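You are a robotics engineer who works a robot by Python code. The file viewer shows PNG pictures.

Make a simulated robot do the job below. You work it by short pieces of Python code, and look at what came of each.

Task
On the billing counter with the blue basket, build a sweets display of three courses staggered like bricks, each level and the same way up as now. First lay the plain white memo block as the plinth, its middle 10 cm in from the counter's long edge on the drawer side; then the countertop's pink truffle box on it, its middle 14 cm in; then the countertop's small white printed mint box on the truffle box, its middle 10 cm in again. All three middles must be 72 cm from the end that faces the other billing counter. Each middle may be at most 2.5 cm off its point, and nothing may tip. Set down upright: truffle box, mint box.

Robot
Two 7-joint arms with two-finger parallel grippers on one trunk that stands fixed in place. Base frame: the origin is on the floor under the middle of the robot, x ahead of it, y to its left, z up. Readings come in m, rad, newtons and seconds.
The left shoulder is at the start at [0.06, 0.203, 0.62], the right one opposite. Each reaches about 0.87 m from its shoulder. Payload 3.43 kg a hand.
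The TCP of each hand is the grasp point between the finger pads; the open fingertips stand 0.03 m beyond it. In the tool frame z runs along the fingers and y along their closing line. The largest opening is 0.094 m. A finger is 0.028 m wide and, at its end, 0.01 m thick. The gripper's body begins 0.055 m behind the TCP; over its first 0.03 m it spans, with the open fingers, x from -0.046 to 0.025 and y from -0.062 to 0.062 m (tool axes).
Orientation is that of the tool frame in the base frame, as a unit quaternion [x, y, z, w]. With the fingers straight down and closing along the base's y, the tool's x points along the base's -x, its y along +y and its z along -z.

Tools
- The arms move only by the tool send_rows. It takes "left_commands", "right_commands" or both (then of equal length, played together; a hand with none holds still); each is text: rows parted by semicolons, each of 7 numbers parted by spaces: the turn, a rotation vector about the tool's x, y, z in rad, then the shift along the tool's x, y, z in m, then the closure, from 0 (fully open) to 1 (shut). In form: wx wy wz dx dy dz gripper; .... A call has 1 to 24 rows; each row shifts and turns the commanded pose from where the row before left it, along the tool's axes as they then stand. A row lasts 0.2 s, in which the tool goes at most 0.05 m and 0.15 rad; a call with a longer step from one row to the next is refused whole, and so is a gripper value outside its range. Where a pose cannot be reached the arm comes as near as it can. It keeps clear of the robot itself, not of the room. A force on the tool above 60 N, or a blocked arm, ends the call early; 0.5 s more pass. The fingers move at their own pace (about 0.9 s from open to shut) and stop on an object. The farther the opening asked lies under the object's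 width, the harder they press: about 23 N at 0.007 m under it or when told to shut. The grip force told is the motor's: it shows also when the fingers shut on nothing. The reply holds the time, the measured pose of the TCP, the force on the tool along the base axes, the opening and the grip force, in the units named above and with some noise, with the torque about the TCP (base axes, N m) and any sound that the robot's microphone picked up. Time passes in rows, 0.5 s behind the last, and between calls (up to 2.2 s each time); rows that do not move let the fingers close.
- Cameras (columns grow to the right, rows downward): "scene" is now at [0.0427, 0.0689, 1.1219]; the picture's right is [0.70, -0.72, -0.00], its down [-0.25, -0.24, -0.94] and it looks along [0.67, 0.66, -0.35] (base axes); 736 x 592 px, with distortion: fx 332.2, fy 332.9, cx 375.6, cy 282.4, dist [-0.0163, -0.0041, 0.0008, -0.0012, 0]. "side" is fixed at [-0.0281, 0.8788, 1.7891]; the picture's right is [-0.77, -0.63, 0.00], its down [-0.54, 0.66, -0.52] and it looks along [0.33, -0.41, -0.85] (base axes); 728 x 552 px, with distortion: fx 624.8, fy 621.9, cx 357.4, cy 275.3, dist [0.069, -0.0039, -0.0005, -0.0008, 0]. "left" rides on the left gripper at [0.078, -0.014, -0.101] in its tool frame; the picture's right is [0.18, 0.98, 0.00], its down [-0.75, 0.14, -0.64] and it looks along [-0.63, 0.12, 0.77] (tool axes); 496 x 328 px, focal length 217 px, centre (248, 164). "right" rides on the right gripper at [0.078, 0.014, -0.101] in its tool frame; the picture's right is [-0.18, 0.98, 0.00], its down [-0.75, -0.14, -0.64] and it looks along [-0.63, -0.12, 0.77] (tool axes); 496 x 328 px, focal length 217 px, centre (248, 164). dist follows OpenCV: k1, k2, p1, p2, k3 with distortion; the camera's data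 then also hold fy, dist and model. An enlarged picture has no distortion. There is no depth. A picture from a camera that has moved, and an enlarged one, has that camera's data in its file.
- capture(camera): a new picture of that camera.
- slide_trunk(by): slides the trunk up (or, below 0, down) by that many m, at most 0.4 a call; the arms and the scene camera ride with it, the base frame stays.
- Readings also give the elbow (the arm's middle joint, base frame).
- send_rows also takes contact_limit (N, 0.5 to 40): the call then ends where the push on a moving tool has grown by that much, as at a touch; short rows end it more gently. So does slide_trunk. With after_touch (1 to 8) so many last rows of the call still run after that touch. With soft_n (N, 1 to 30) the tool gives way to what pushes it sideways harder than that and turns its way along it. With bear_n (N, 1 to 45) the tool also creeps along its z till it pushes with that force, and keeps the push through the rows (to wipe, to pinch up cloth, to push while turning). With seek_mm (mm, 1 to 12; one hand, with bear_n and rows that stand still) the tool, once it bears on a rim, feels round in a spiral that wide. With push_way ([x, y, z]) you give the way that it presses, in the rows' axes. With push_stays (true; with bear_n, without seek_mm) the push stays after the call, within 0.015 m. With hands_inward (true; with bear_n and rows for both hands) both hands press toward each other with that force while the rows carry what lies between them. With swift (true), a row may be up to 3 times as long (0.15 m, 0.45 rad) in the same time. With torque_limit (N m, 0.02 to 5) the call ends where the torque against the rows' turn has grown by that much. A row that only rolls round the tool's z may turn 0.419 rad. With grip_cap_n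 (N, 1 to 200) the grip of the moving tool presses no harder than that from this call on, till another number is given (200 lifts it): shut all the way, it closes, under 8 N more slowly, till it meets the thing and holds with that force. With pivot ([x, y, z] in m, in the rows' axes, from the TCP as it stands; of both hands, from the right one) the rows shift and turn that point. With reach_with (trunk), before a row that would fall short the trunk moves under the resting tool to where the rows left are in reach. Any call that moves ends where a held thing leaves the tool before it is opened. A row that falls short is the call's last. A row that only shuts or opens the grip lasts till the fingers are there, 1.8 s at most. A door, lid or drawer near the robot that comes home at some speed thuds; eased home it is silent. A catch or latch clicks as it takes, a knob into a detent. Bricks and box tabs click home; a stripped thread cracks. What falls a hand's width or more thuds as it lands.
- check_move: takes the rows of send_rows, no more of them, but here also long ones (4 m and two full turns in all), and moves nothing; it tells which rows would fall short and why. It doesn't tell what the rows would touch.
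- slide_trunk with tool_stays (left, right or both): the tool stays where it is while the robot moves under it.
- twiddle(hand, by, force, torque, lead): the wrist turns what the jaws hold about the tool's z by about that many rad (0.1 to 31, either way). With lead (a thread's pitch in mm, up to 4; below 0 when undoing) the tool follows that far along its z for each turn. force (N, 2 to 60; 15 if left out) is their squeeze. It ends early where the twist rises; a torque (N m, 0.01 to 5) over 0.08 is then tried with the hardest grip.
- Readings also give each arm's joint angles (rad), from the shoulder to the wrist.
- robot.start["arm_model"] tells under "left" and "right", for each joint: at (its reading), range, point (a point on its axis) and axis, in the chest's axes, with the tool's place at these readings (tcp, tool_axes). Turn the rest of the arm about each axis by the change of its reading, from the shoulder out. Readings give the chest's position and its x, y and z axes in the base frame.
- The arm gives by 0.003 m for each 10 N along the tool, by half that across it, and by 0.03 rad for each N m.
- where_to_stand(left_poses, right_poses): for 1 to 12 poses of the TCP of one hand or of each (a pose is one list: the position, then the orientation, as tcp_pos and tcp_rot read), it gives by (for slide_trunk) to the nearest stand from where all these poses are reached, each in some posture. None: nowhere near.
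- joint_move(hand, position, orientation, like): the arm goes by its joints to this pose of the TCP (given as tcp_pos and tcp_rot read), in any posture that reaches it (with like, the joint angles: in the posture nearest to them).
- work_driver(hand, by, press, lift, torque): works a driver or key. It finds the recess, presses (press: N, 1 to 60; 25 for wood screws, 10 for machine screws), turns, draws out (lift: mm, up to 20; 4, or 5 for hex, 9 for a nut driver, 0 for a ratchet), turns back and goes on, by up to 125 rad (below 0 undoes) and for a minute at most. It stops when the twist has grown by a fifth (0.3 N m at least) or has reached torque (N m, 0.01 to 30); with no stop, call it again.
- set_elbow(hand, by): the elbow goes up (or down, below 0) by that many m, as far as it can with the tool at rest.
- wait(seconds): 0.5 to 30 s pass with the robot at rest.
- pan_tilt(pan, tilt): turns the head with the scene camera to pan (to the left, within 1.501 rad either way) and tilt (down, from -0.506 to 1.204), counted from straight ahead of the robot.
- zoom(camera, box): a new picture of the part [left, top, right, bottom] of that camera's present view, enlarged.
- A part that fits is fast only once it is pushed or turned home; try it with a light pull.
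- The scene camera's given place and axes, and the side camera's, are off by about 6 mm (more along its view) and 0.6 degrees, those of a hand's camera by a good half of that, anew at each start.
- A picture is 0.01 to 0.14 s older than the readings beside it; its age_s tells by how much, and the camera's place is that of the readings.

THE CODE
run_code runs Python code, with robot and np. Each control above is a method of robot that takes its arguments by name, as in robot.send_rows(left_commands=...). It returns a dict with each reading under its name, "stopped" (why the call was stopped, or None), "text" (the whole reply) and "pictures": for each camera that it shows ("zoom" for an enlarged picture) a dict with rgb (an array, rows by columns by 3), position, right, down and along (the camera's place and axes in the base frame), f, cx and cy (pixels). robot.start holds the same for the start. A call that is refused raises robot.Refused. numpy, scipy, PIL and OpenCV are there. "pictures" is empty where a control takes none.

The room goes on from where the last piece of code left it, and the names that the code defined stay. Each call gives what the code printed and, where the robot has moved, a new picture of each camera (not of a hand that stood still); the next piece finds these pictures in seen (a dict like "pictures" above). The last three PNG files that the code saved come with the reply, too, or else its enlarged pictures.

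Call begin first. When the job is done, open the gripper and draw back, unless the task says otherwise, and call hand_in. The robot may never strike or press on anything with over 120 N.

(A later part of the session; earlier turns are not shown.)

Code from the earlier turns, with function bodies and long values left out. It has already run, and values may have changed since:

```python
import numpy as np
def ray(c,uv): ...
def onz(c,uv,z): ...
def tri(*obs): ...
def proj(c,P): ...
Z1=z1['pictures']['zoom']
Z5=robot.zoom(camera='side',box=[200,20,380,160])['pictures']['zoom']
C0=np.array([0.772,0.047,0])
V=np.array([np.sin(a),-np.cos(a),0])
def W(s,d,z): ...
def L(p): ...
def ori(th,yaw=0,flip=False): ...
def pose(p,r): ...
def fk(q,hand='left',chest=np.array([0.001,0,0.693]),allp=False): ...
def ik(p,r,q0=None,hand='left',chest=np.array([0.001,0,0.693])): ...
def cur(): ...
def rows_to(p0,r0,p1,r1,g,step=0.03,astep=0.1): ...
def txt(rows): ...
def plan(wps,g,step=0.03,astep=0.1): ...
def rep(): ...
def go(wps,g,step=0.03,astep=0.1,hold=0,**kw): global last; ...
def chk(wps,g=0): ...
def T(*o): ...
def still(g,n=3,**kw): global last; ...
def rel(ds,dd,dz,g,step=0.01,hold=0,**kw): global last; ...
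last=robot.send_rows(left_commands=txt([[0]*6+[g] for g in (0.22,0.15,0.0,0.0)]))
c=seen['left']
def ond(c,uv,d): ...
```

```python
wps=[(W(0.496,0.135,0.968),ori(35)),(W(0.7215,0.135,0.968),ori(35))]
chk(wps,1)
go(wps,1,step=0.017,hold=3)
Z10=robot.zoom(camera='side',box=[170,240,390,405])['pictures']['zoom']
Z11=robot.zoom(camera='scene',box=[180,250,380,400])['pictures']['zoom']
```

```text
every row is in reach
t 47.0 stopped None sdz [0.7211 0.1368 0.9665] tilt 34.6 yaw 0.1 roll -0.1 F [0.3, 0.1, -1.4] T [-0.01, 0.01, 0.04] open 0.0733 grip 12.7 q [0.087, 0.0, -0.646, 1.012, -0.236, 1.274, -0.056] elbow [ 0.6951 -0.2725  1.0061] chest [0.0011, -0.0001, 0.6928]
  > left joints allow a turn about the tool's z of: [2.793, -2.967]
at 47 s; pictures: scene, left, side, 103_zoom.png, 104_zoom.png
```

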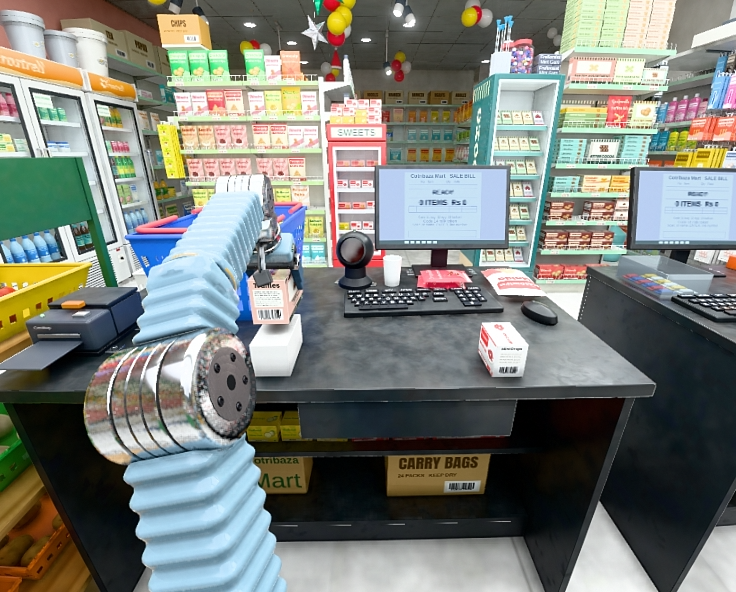

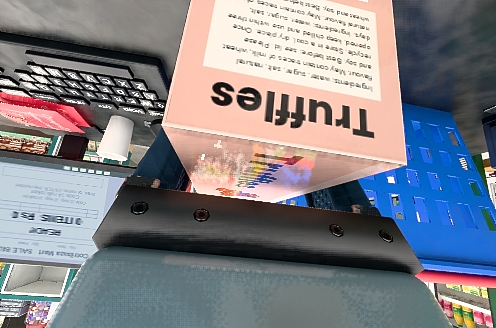

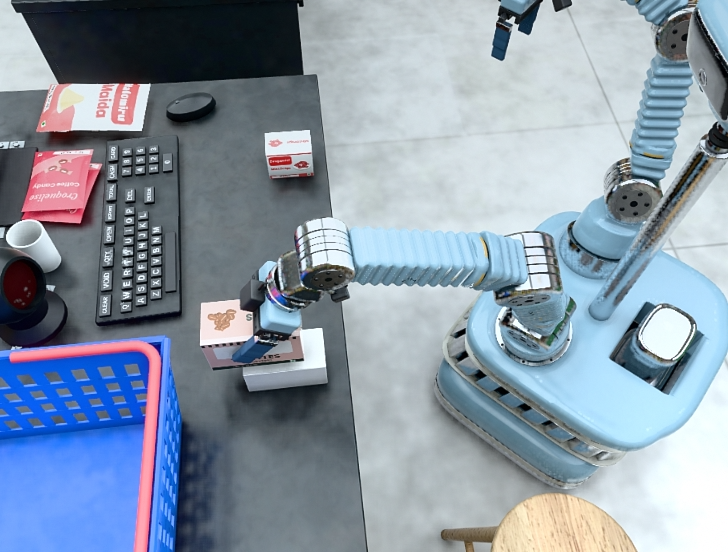

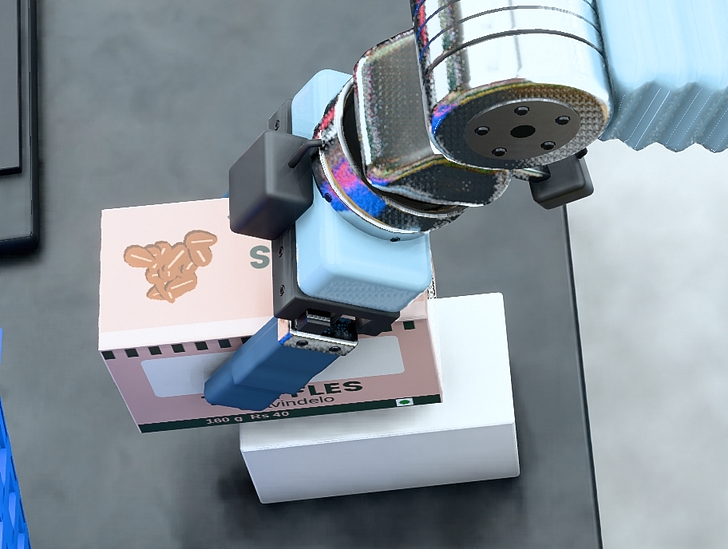

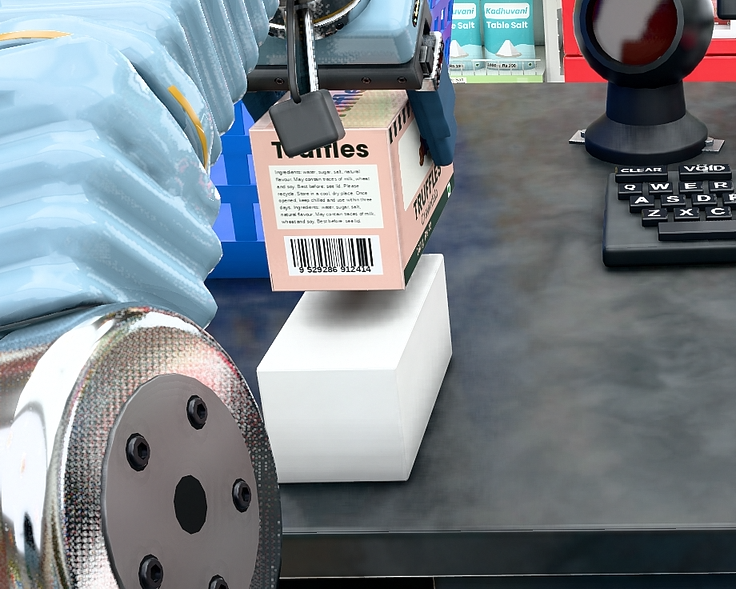

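```python
print('truf near bottom hi-s',T((Z10,(442,402)),(Z11,(272,290))))
print('memo near top hi-s',T((Z10,(515,422)),(Z11,(257,370))),'lo-s',T((Z10,(503,293)),(Z11,(396,370))))
print([L(onz(Z10,q,0.8965)) for q in [(442,402),(140,433)]],[L(onz(Z10,q,0.9845)) for q in [(100,350),(102,210)]])
print([L(onz(Z11,q,0.90)) for q in [(272,290),(405,289),(454,205)]],[L(onz(Z11,q,0.8735)) for q in [(257,370),(396,370),(443,254)]])
```

```text
truf near bottom hi-s (array([0.7562, 0.0674, 0.9018]), [0.0009, 0.0009])
memo near top hi-s (array([0.7571, 0.035 , 0.8737]), [0.0005, 0.0005]) lo-s (array([0.6879, 0.0355, 0.8728]), [0.0006, 0.0006])
[array([0.753 , 0.0681, 0.8965]), array([0.754 , 0.2078, 0.8965])] [array([0.7534, 0.2075, 0.9845]), array([0.6847, 0.2085, 0.9845])]
[array([0.758 , 0.0697, 0.9   ]), array([0.6892, 0.0697, 0.9   ]), array([0.6842, 0.1783, 0.9   ])] [array([0.7574, 0.0348, 0.8735]), array([0.6879, 0.0336, 0.8735]), array([0.6905, 0.1655, 0.8735])]
at 47 s; pictures: none, as the robot has not moved
```

```python
rel(0.0005,0,-0.017,1,step=0.006,contact_limit=4)
if not last['stopped']:
    rel(0,0,-0.016,1,step=0.002,contact_limit=3.5)
still(1,3)
Z11=robot.zoom(camera='scene',box=[180,250,380,400])['pictures']['zoom']
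```

```text
t 48.0 stopped None sdz [0.7209 0.1365 0.9496] tilt 34.6 yaw 0.1 roll -0.1 F [0.2, 0.3, -1.9] T [0.02, -0.01, -0.01] open 0.0733 grip 12.8 q [0.08, -0.031, -0.634, 1.103, -0.269, 1.211, -0.031] elbow [ 0.6998 -0.278   1.0077] chest [0.0011, -0.0001, 0.6928]
  > left joints allow a turn about the tool's z of: [2.967, -2.967]
t 50.0 stopped stopped in row 7 (left hand): the force on the tool changed by as much as was asked; the commanded pose now lies on the row's line, as far along as the tool got sdz [0.7213 0.137  0.9405] tilt 34.7 yaw 0.1 roll 0.0 F [0.0, 0.2, 0.0] T [0.04, 0.02, 0.04] open 0.0733 grip 12.8 q [0.079, -0.045, -0.628, 1.147, -0.284, 1.182, -0.019] elbow [ 0.7039 -0.2829  1.006 ] chest [0.0011, -0.0002, 0.6928]
  > left joints allow a turn about the tool's z of: [2.967, -2.967]
  > stopped in row 7 (left hand): the force on the tool changed by as much as was asked; the commanded pose now lies on the row's line, as far along as the tool got
t 50.6 stopped None sdz [0.7213 0.137  0.9405] tilt 34.7 yaw 0.1 roll 0.0 F [-0.8, -1.0, -0.4] T [0.04, 0.01, -0.02] open 0.0733 grip 13.0 q [0.079, -0.045, -0.628, 1.147, -0.286, 1.182, -0.019] elbow [ 0.7039 -0.2829  1.006 ] chest [0.0011, -0.0002, 0.6928]
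  > left joints allow a turn about the tool's z of: [2.967, -2.967]
at 51 s; pictures: scene, left, side, 109_zoom.png
```

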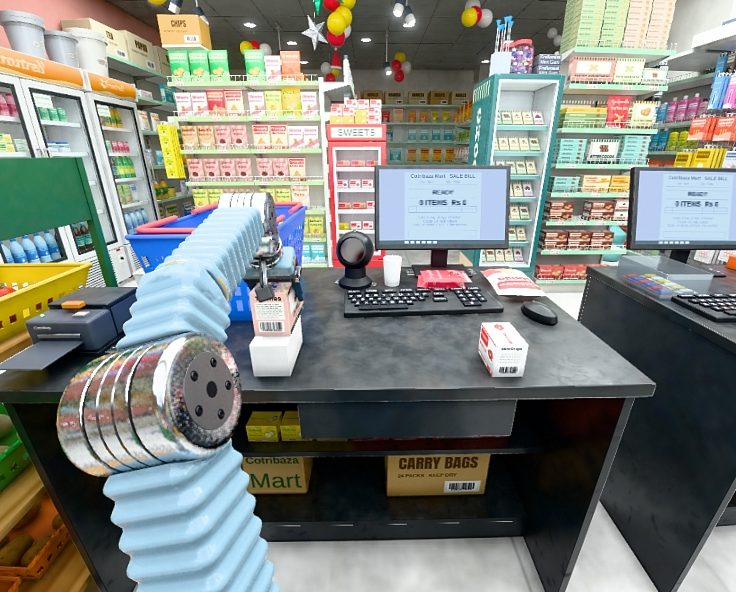

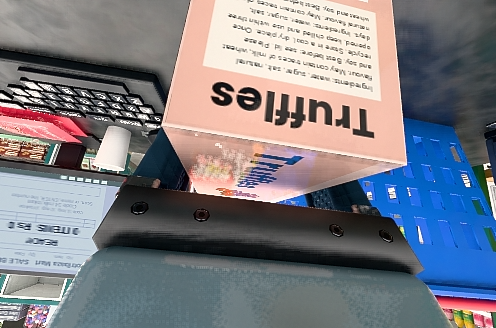

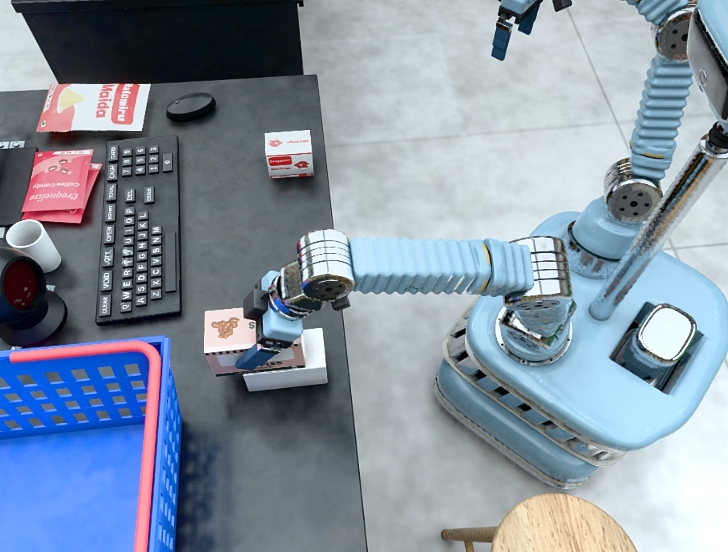

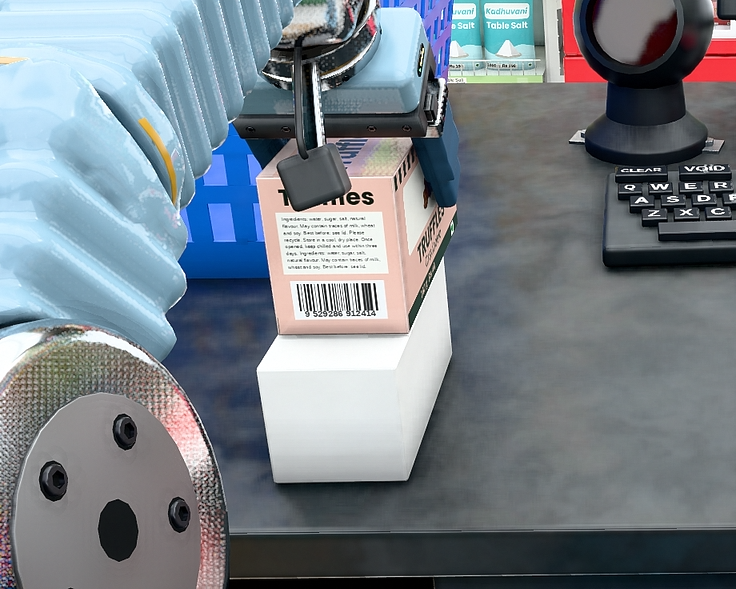

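```python
last=robot.send_rows(left_commands=txt([[0]*6+[g] for g in (0.22,0.15,0.0,0.0)]));rep()
wps=[(W(0.7213,0.115,1.005),ori(35)),(W(0.7213,0.03,1.02),ori(35))]
chk(wps)
go(wps,0,step=0.015)
wps=[(W(0.55,-0.02,0.99),ori(38)),(W(0.275,-0.04,0.93),ori(42))]
chk(wps)
go(wps,0,step=0.025,hold=2)
Z10=robot.zoom(camera='side',box=[170,240,390,405])['pictures']['zoom']
H8=robot.zoom(camera='left',box=[150,0,360,180])['pictures']['zoom']
```

```text
t 52.0 stopped None sdz [0.7212 0.1375 0.9404] tilt 34.5 yaw 0.1 roll 0.1 F [-0.1, 0.3, -0.5] T [0.01, 0.03, 0.03] open 0.0942 grip 0.0 q [0.08, -0.042, -0.63, 1.141, -0.283, 1.185, -0.023] elbow [ 0.7069 -0.2828  1.01  ] chest [0.0011, -0.0002, 0.6928]
  > left joints allow a turn about the tool's z of: [2.967, -2.967]
every row is in reach
t 54.7 stopped None sdz [0.7239 0.0314 1.0196] tilt 35.2 yaw -0.1 roll -0.2 F [0.0, 0.5, -0.3] T [0.01, -0.02, -0.05] open 0.0942 grip 0.1 q [0.028, -0.3, -0.319, 1.175, -0.583, 1.464, 0.152] elbow [ 0.7505 -0.349   1.0097] chest [0.0009, -0.0003, 0.6928]
  > left joints allow a turn about the tool's z of: [3.316, -2.967]
every row is in reach
t 59.3 stopped None sdz [ 0.2736 -0.0422  0.9297] tilt 42.0 yaw 0.1 roll 0.2 F [-0.2, 0.3, -0.5] T [-0.03, -0.01, 0.0] open 0.0942 grip 0.2 q [-0.169, 0.3, 0.463, 1.358, -1.14, 1.567, 1.347] elbow [ 0.5756 -0.2467  1.0027] chest [0.0014, -0.0009, 0.6928]
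  > left joints allow a turn about the tool's z of: [4.363, -1.571]
at 59 s; pictures: scene, left, side, 116_zoom.png, 117_zoom.png
```

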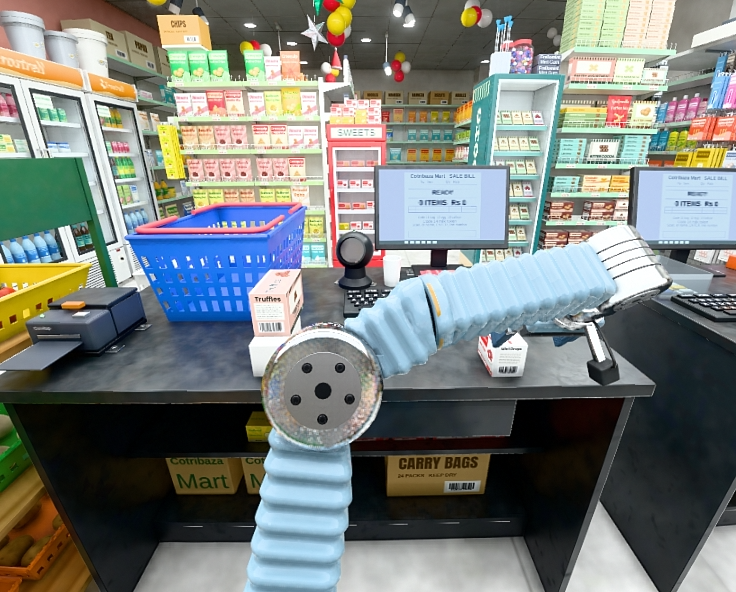

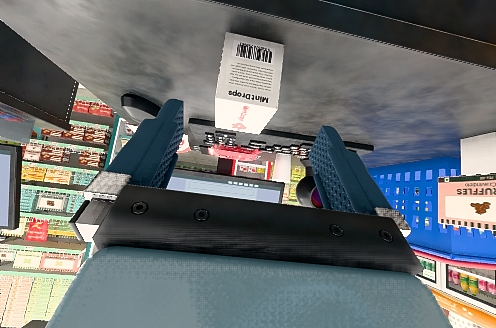

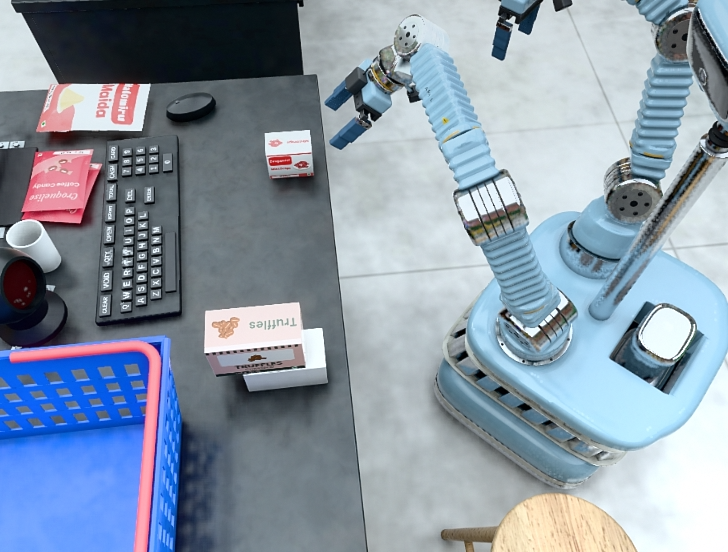

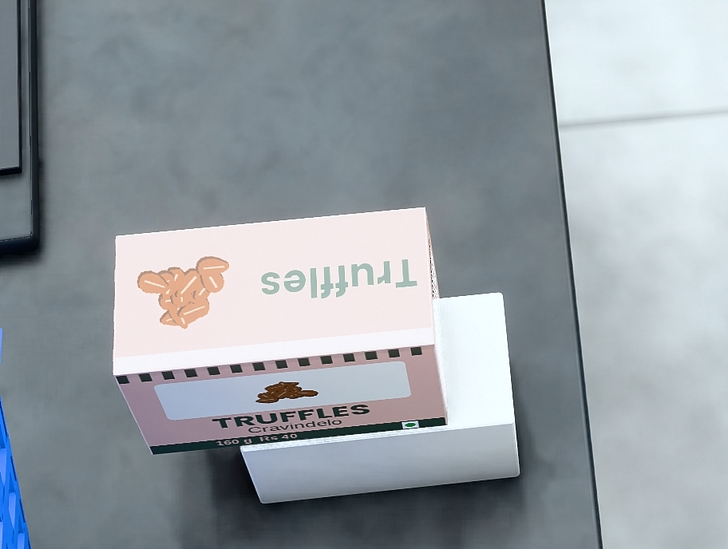

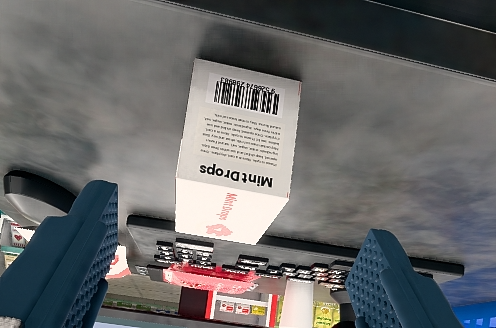

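```python
tt=np.array([L(onz(Z10,q,0.958)) for q in [(425,207),(434,343),(113,375),(116,236)]]);print('truf top',tt,tt.mean(0))
print('mint hand',[L(onz(H8,q,0.80)) for q in [(195,57),(301,81)]],[L(onz(H8,q,0.87)) for q in [(176,177),(289,198),(175,232),(255,245)]])
print('edge',L(onz(H8,(165,1),0.8)),L(onz(H8,(495,83),0.8)))
print('mint side',[L(onz(Z1,p,0.87)) for p in [(378,172),(498,162),(492,104),(376,112)]])
wps=[(W(0.275,0.05,0.915),ori(42)),(W(0.275,0.062,0.895),ori(42))]
chk(wps+[(W(0.275,0.07,0.85),ori(42)),(W(0.275,0.07,0.90),ori(42)),(W(0.5,0.06,1.035),ori(42)),(W(0.7215,0.1,1.035),ori(42))])
go(wps,0,step=0.02,hold=3)
go([(W(0.275,0.069,0.851),ori(42))],0,step=0.01,hold=3,contact_limit=5)
```

```text
truf top [[0.6831 0.0673 0.958 ]
 [0.7521 0.0671 0.958 ]
 [0.7529 0.2075 0.958 ]
 [0.6836 0.2078 0.958 ]] [0.7179 0.1374 0.958 ]
mint hand [array([0.2451, 0.0242, 0.8   ]), array([0.3036, 0.0251, 0.8   ])] [array([0.2452, 0.0193, 0.87  ]), array([0.3028, 0.0204, 0.87  ]), array([0.2438, 0.1109, 0.87  ]), array([0.3026, 0.1113, 0.87  ])]
edge [ 0.2304 -0.0058  0.8   ] [ 0.3975 -0.0023  0.8   ]
mint side [array([0.2991, 0.1176, 0.87  ]), array([0.2984, 0.0277, 0.87  ]), array([0.2383, 0.0284, 0.87  ]), array([0.2375, 0.1175, 0.87  ])]
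every row is in reach
t 61.4 stopped None sdz [0.2743 0.0599 0.8983] tilt 42.0 yaw 0.1 roll 0.2 F [-0.7, -0.6, 0.4] T [-0.01, 0.02, 0.04] open 0.0942 grip 0.0 q [-0.037, 0.408, 0.387, 1.215, -1.155, 1.396, 1.201] elbow [ 0.556  -0.2144  0.9847] chest [0.0016, -0.0008, 0.6928]
  > left joints allow a turn about the tool's z of: [4.189, -1.745]
t 64.1 stopped None sdz [0.2762 0.0703 0.8489] tilt 42.0 yaw -0.3 roll -0.2 F [0.9, 0.1, 0.2] T [-0.02, -0.02, -0.01] open 0.0942 grip 0.0 q [0.012, 0.396, 0.361, 1.36, -1.164, 1.269, 1.286] elbow [ 0.5665 -0.2082  0.9804] chest [0.0016, -0.0007, 0.6928]
  > left joints allow a turn about the tool's z of: [4.363, -1.745]
at 64 s; pictures: scene, left, side
```

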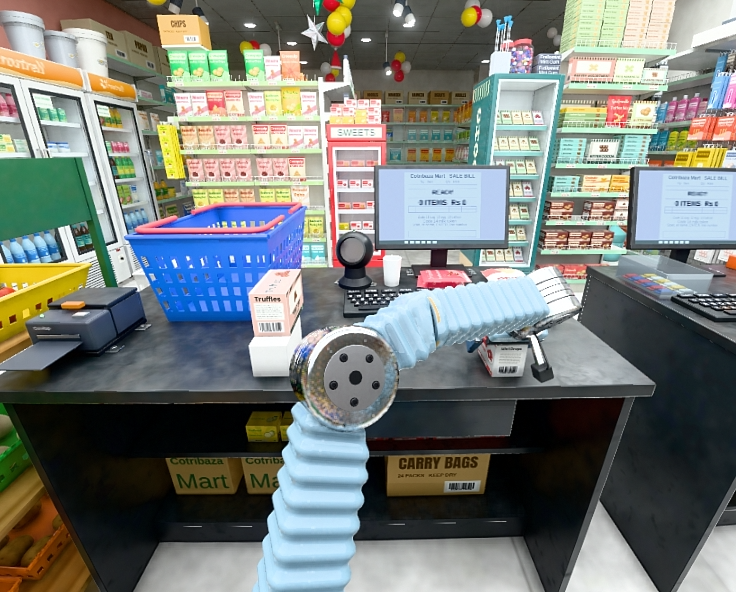

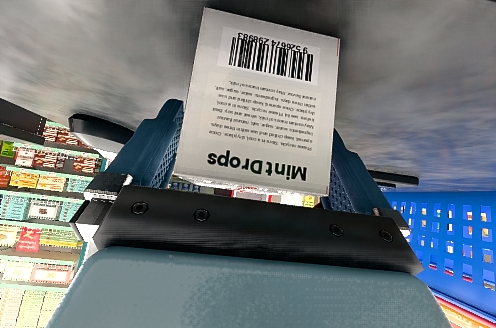

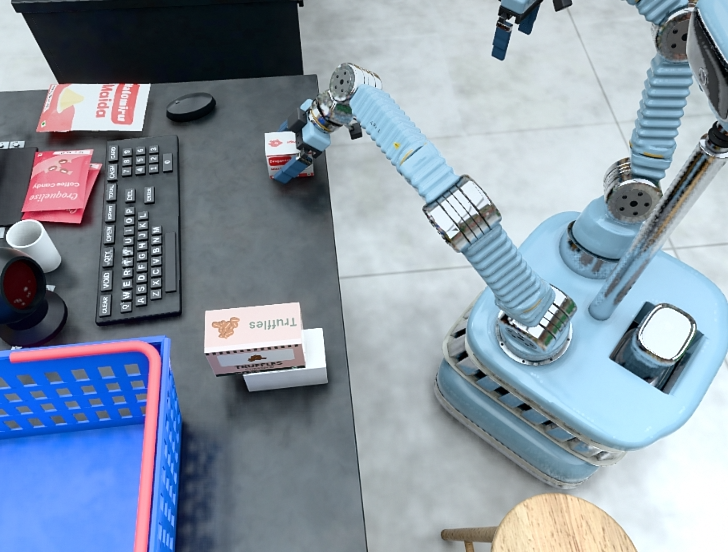

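```python
c=seen['left'];print([L(onz(c,q,0.80)) for q in [(205,7),(340,38)]],[ond(c,q,0.025) for q in [(174,173),(328,194)]])
rel(-0.0015,0,0,0,hold=1)
still(1,3,grip_cap_n=10)
Gi=L(cur()[0])
if 0.05<last['left_opening']<0.07:
    rel(0,0,0.04,1,hold=4)
```

```text
[array([0.246 , 0.0249, 0.8   ]), array([0.3049, 0.0252, 0.8   ])] [array([0.2457, 0.025 , 0.8684]), array([0.3045, 0.025 , 0.8683])]
t 64.6 stopped None sdz [0.2731 0.0691 0.85  ] tilt 41.9 yaw -0.4 roll -0.3 F [0.3, -0.1, -0.2] T [0.0, -0.01, -0.04] open 0.0942 grip 0.0 q [0.009, 0.4, 0.361, 1.354, -1.164, 1.272, 1.286] elbow [ 0.5648 -0.2083  0.9828] chest [0.0016, -0.0008, 0.6928]
  > left joints allow a turn about the tool's z of: [4.363, -1.745]
t 67.0 stopped None sdz [0.2732 0.0691 0.8497] tilt 41.9 yaw -0.3 roll -0.1 F [0.5, 0.6, -0.2] T [0.0, 0.0, 0.0] open 0.0637 grip 8.7 q [0.005, 0.4, 0.358, 1.354, -1.166, 1.274, 1.286] elbow [ 0.5648 -0.2083  0.9828] chest [0.0014, 0.0008, 0.6923]
  > left joints allow a turn about the tool's z of: [4.363, -1.745]
t 68.9 stopped None sdz [0.2733 0.0692 0.8893] tilt 41.9 yaw -0.3 roll -0.1 F [0.2, 0.2, -1.2] T [0.02, 0.0, -0.01] open 0.0637 grip 9.7 q [-0.031, 0.412, 0.365, 1.218, -1.143, 1.36, 1.192] elbow [ 0.5577 -0.211   0.9817] chest [0.0014, 0.0008, 0.6923]
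  > left joints allow a turn about the tool's z of: [4.189, -1.745]
at 69 s; pictures: scene, left, side
```

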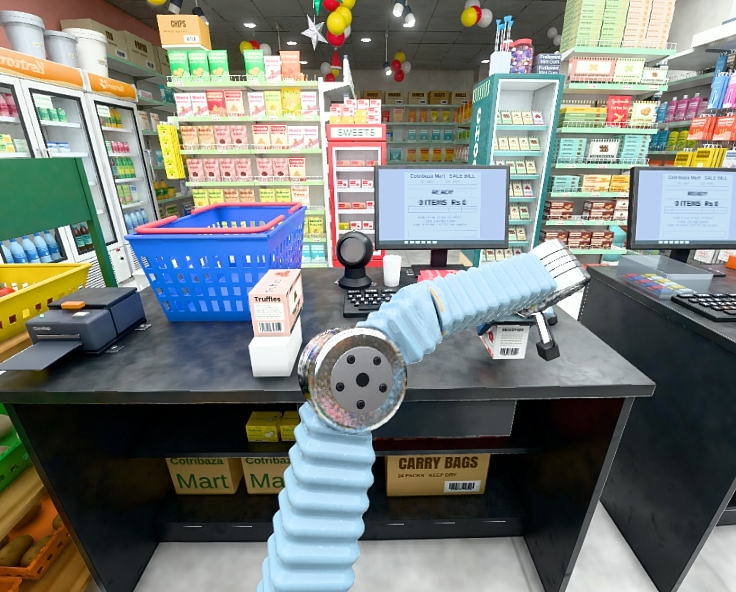

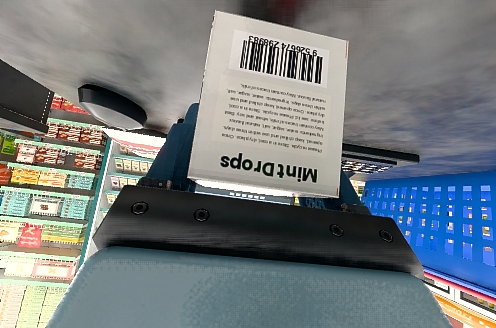

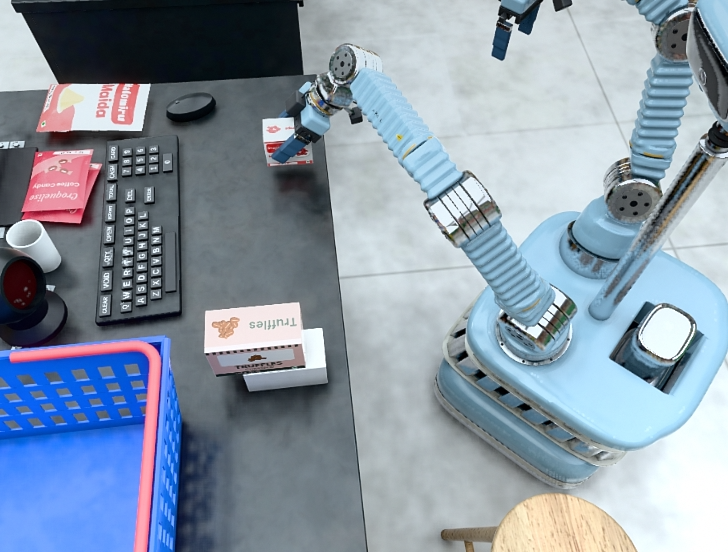

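```python
w1=[(W(0.42,0.06,0.99),ori(42)),(W(0.55,0.075,1.035),ori(42))]
w2=[(W(0.720,0.097,1.035),ori(42))]
chk(w1+w2,1)
go(w1,1,step=0.018)
if not last['stopped'] and last['left_tcp_pos'][2]>1.028:
    go(w2,1,step=0.015,hold=3)
Z12=robot.zoom(camera='side',box=[170,240,390,405])['pictures']['zoom']
Z13=robot.zoom(camera='scene',box=[170,220,390,390])['pictures']['zoom']
```

```text
every row is in reach
t 73.0 stopped None sdz [0.5498 0.0748 1.034 ] tilt 42.0 yaw 0.1 roll -0.2 F [0.7, -0.4, -1.5] T [0.02, 0.03, -0.01] open 0.0637 grip 9.3 q [0.232, -0.063, 0.187, 1.131, -0.75, 1.388, 0.517] elbow [ 0.6846 -0.2986  1.0138] chest [0.0009, 0.0011, 0.6923]
  > left joints allow a turn about the tool's z of: [3.491, -2.443]
t 76.1 stopped None sdz [0.7218 0.097  1.0353] tilt 42.5 yaw -0.0 roll 0.1 F [-0.6, 0.4, -1.5] T [-0.03, 0.02, -0.02] open 0.0637 grip 9.0 q [0.379, -0.129, -0.216, 1.005, -0.354, 1.292, -0.003] elbow [ 0.7111 -0.3117  1.0182] chest [0.0005, 0.0006, 0.6924]
  > left joints allow a turn about the tool's z of: [2.967, -2.967]
at 76 s; pictures: scene, left, side, 130_zoom.png, 131_zoom.png
```

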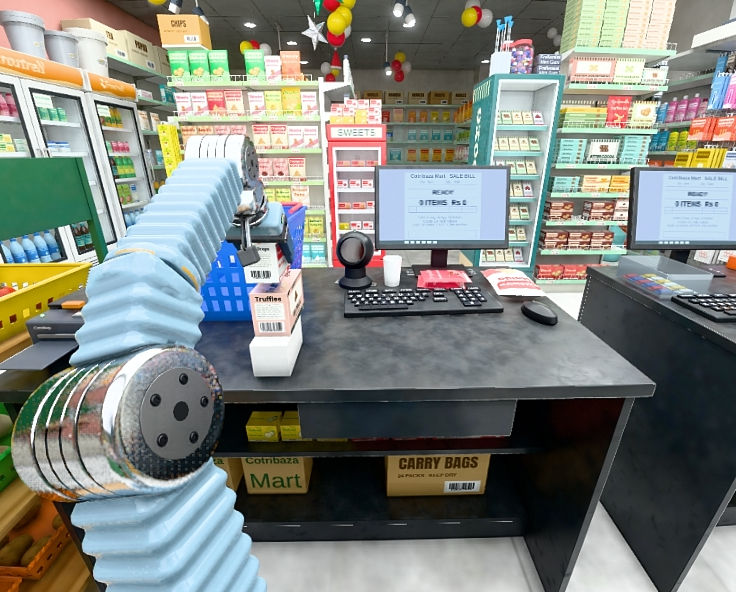

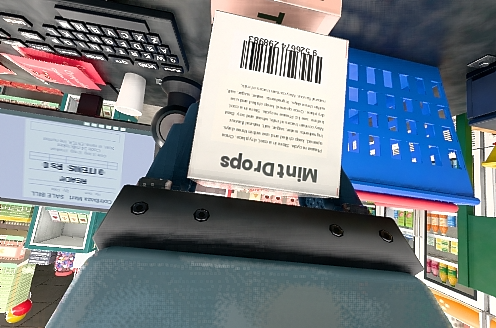

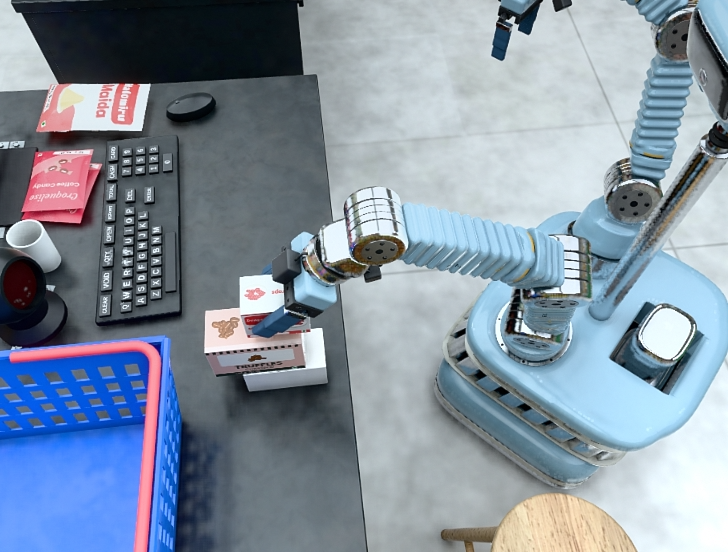

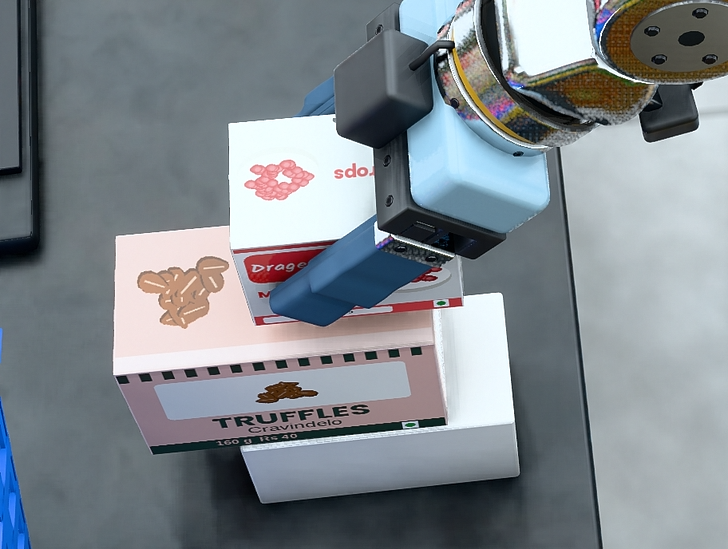

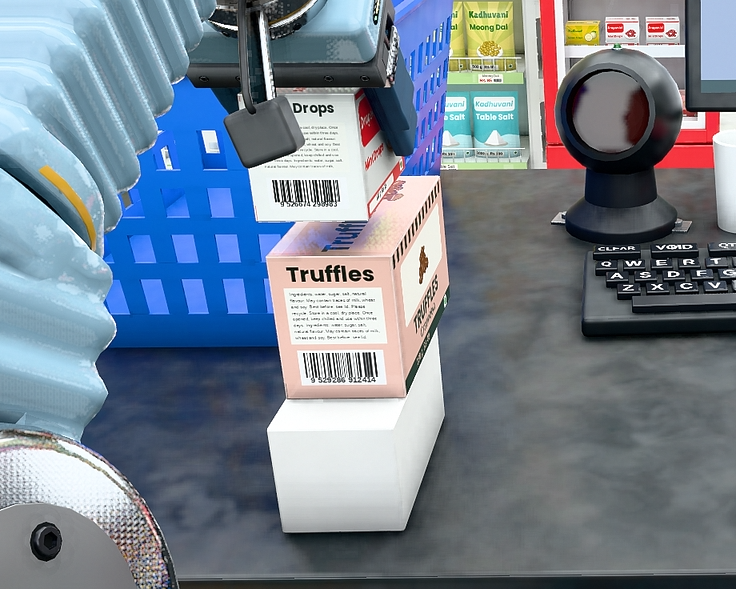

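```python
print('mint near bottom hi-s',T((Z12,(463,305)),(Z13,(256,221))))
print('truf near top hi-s',T((Z12,(434,343)),(Z13,(266,256))))
b=[L(onz(Z12,q,0.9855)) for q in [(463,305),(255,325)]];print(b)
if abs((b[0][1]+b[1][1])/2-0.099)<0.005:
    rel(-0.001,0.001,-0.017,1,step=0.006,contact_limit=3)
    if not last['stopped']:
        rel(0,0,-0.016,1,step=0.002,contact_limit=3)
    still(1,3)
Z13=robot.zoom(camera='scene',box=[170,220,390,390])['pictures']['zoom']
```

```text
mint near bottom hi-s (array([0.7525, 0.0516, 0.9908]), [0.0011, 0.0011])
truf near top hi-s (array([0.756 , 0.0664, 0.9646]), [0.0008, 0.0008])
[array([0.7486, 0.0523, 0.9855]), array([0.7489, 0.1416, 0.9855])]
t 77.2 stopped None sdz [0.7201 0.0992 1.0173] tilt 42.5 yaw 0.0 roll 0.2 F [0.1, -0.1, -1.1] T [-0.03, -0.02, 0.01] open 0.0637 grip 8.7 q [0.382, -0.161, -0.218, 1.103, -0.363, 1.225, 0.014] elbow [ 0.7134 -0.3231  1.0159] chest [0.0005, 0.0006, 0.6924]
  > left joints allow a turn about the tool's z of: [3.142, -2.967]
t 79.2 stopped stopped in row 7 (left hand): the force on the tool changed by as much as was asked; the commanded pose now lies on the row's line, as far along as the tool got sdz [0.7201 0.0979 1.0093] tilt 42.2 yaw 0.1 roll 0.1 F [-0.5, -0.2, 0.6] T [-0.05, 0.0, 0.0] open 0.0637 grip 9.0 q [0.384, -0.173, -0.22, 1.147, -0.365, 1.196, 0.023] elbow [ 0.7126 -0.3269  1.0195] chest [0.0005, 0.0005, 0.6924]
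  > left joints allow a turn about the tool's z of: [3.142, -2.967]
  > stopped in row 7 (left hand): the force on the tool changed by as much as was asked; the commanded pose now lies on the row's line, as far along as the tool got
t 79.8 stopped None sdz [0.722  0.0977 1.0094] tilt 42.2 yaw 0.1 roll 0.1 F [0.6, -0.4, -0.5] T [-0.05, 0.01, -0.04] open 0.0637 grip 9.2 q [0.386, -0.171, -0.223, 1.143, -0.361, 1.199, 0.019] elbow [ 0.7166 -0.3259  1.0178] chest [0.0005, 0.0005, 0.6924]
  > left joints allow a turn about the tool's z of: [3.142, -2.967]
at 80 s; pictures: scene, left, side, 136_zoom.png
```

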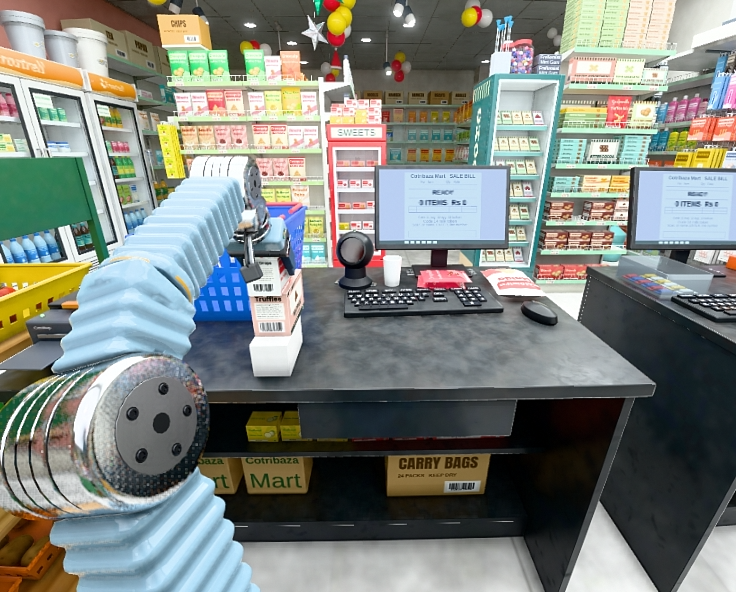

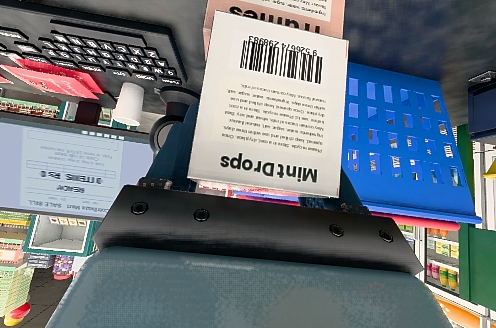

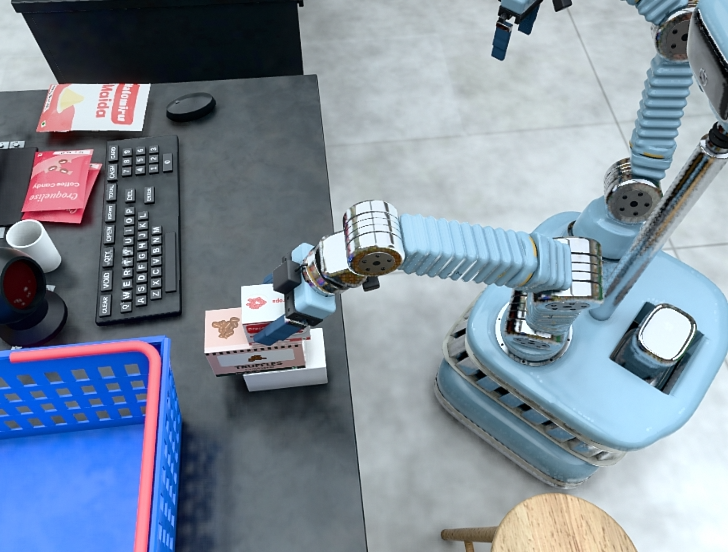

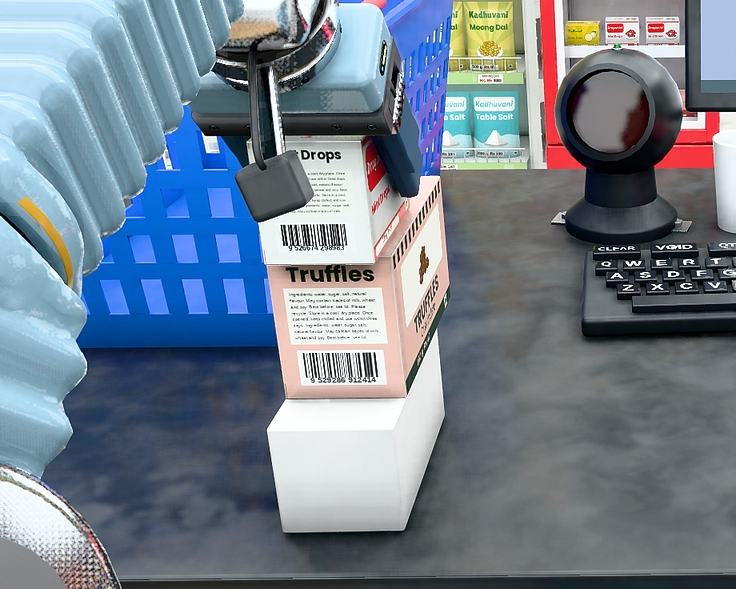

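```python
last=robot.send_rows(left_commands=txt([[0]*6+[g] for g in (0.32,0.24,0.0,0.0)]));rep()
w1=[(W(0.722,0.05,1.055),ori(42)),(W(0.722,-0.04,1.055),ori(42))]
w2=[(W(0.55,-0.08,1.02),ori(38)),(W(0.30,-0.10,0.97),ori(30))]
chk(w1+w2)
go(w1,0,step=0.012,hold=2)
H9=robot.zoom(camera='left',box=[130,0,370,180])['pictures']['zoom']
go(w2,0,step=0.025)
last=robot.wait(seconds=3)
Z12=robot.zoom(camera='side',box=[170,240,390,405])['pictures']['zoom']
Z13=robot.zoom(camera='scene',box=[170,230,390,410])['pictures']['zoom']
```

```text
t 81.2 stopped None sdz [0.7216 0.0974 1.0091] tilt 41.9 yaw 0.1 roll 0.1 F [0.9, -0.6, -0.4] T [-0.02, -0.01, 0.01] open 0.0941 grip 0.1 q [0.386, -0.169, -0.222, 1.141, -0.361, 1.203, 0.019] elbow [ 0.7146 -0.3266  1.0174] chest [0.0005, 0.0005, 0.6924]
  > left joints allow a turn about the tool's z of: [3.142, -2.967]
every row is in reach
t 84.5 stopped None sdz [ 0.7218 -0.042   1.0546] tilt 42.1 yaw 0.1 roll 0.2 F [-0.3, 0.4, -0.3] T [-0.01, 0.01, 0.03] open 0.0941 grip 0.1 q [0.398, -0.489, -0.009, 1.321, -0.487, 1.401, 0.126] elbow [ 0.7445 -0.4269  1.0143] chest [0.0003, 0.0003, 0.6924]
  > left joints allow a turn about the tool's z of: [3.491, -3.84]
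t 88.8 stopped None sdz [ 0.3002 -0.1013  0.9723] tilt 30.3 yaw -0.0 roll -0.0 F [0.3, 0.4, 0.0] T [-0.01, 0.02, 0.04] open 0.0941 grip 0.0 q [0.115, 0.372, 1.063, 1.213, -1.147, 1.934, 1.358] elbow [ 0.5785 -0.2224  0.9941] chest [0.0009, -0.0007, 0.6929]
  > left joints allow a turn about the tool's z of: [4.363, -1.745]
at 92 s; pictures: scene, left, side, 141_zoom.png, 144_zoom.png, 145_zoom.png
```

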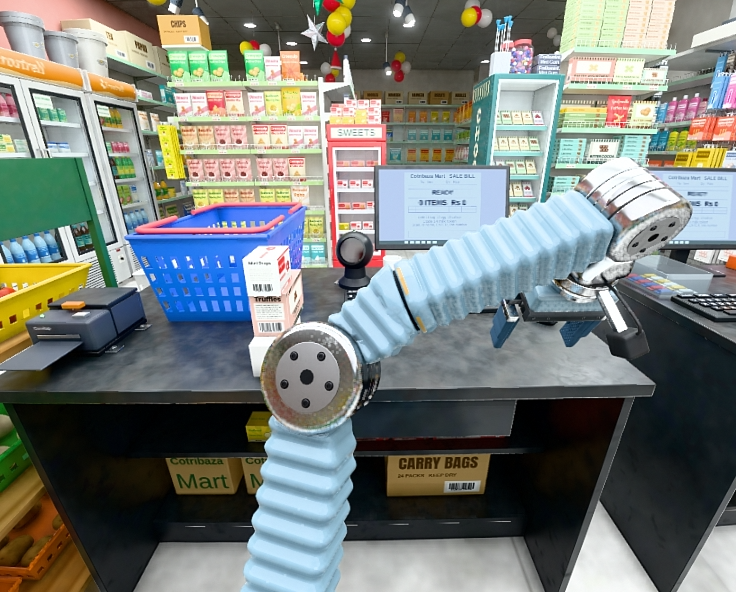

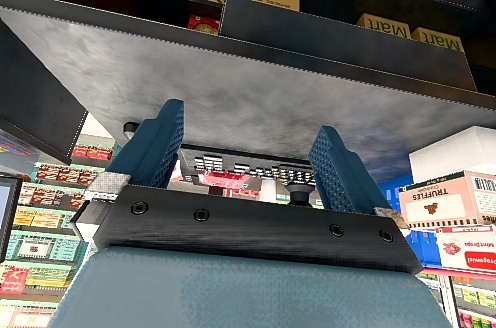

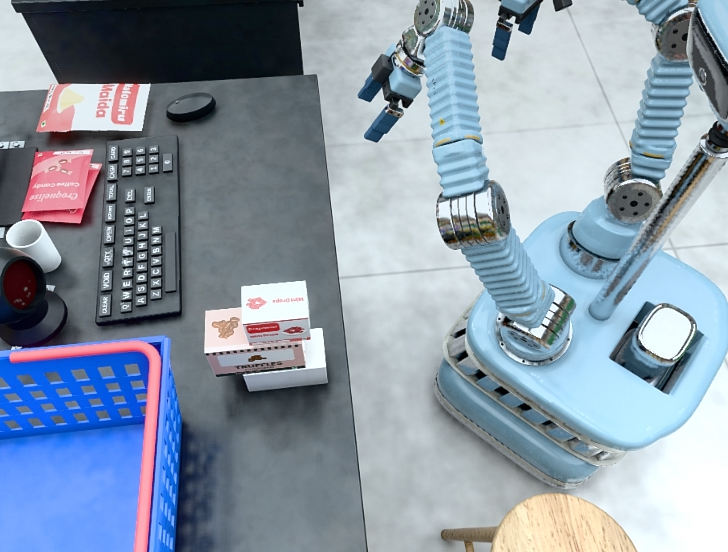

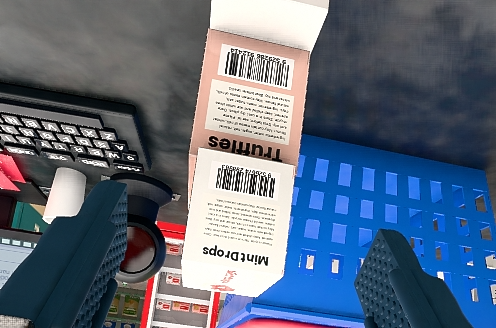

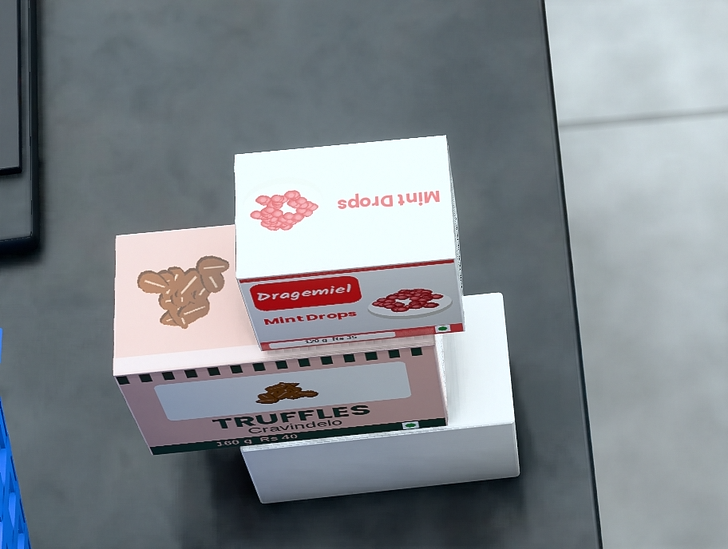

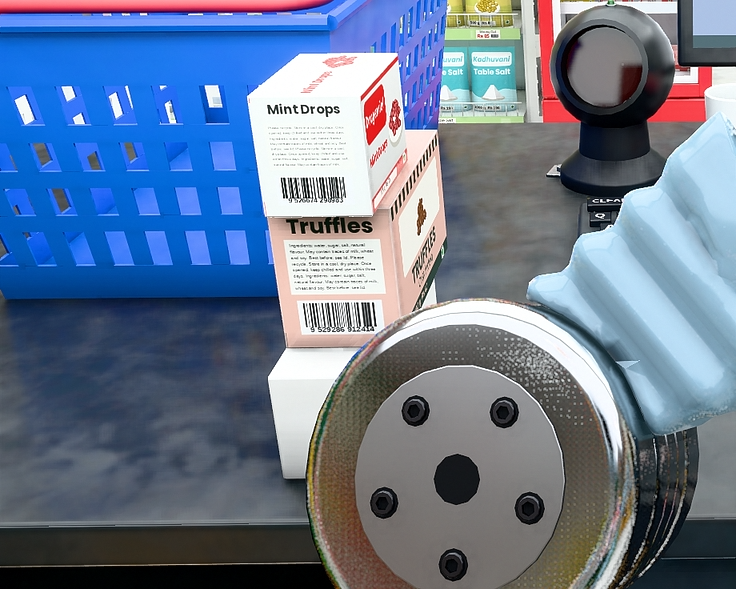

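```python
e0=np.mean([L(onz(Z12,q,0.8))[1] for q in [(602,547),(545,1)]]);s0=L(onz(Z5,(469,210),0.80))[0]
for n,z,qs in [('memo',0.87,[(503,293),(242,448)]),('truffle',0.958,[(434,343),(116,236)]),('mint',1.027,[(445,135),(455,258),(237,278),(235,154)])]:
    m=np.mean([L(onz(Z12,q,z)) for q in qs],0);print(n,'from end %.3f  in %.3f'%(m[0]-s0,m[1]-e0))
print('hand cam: mint',[L(onz(H9,q,0.958)) for q in [(198,147),(296,165)]],'truffle',[L(onz(H9,q,0.87)) for q in [(208,28),(310,51)]])
print(last['left_opening'],last['right_opening'])
```

```text
memo from end 0.725  in 0.102
truffle from end 0.723  in 0.139
mint from end 0.723  in 0.100
hand cam: mint [array([0.6944, 0.0589, 0.958 ]), array([0.7551, 0.0586, 0.958 ])] truffle [array([0.6889, 0.0683, 0.87  ]), array([0.7582, 0.0685, 0.87  ])]
0.0941 0.094
at 92 s; pictures: none, as the robot has not moved
```

Request:
hand_in()

```text
Handed in.
```

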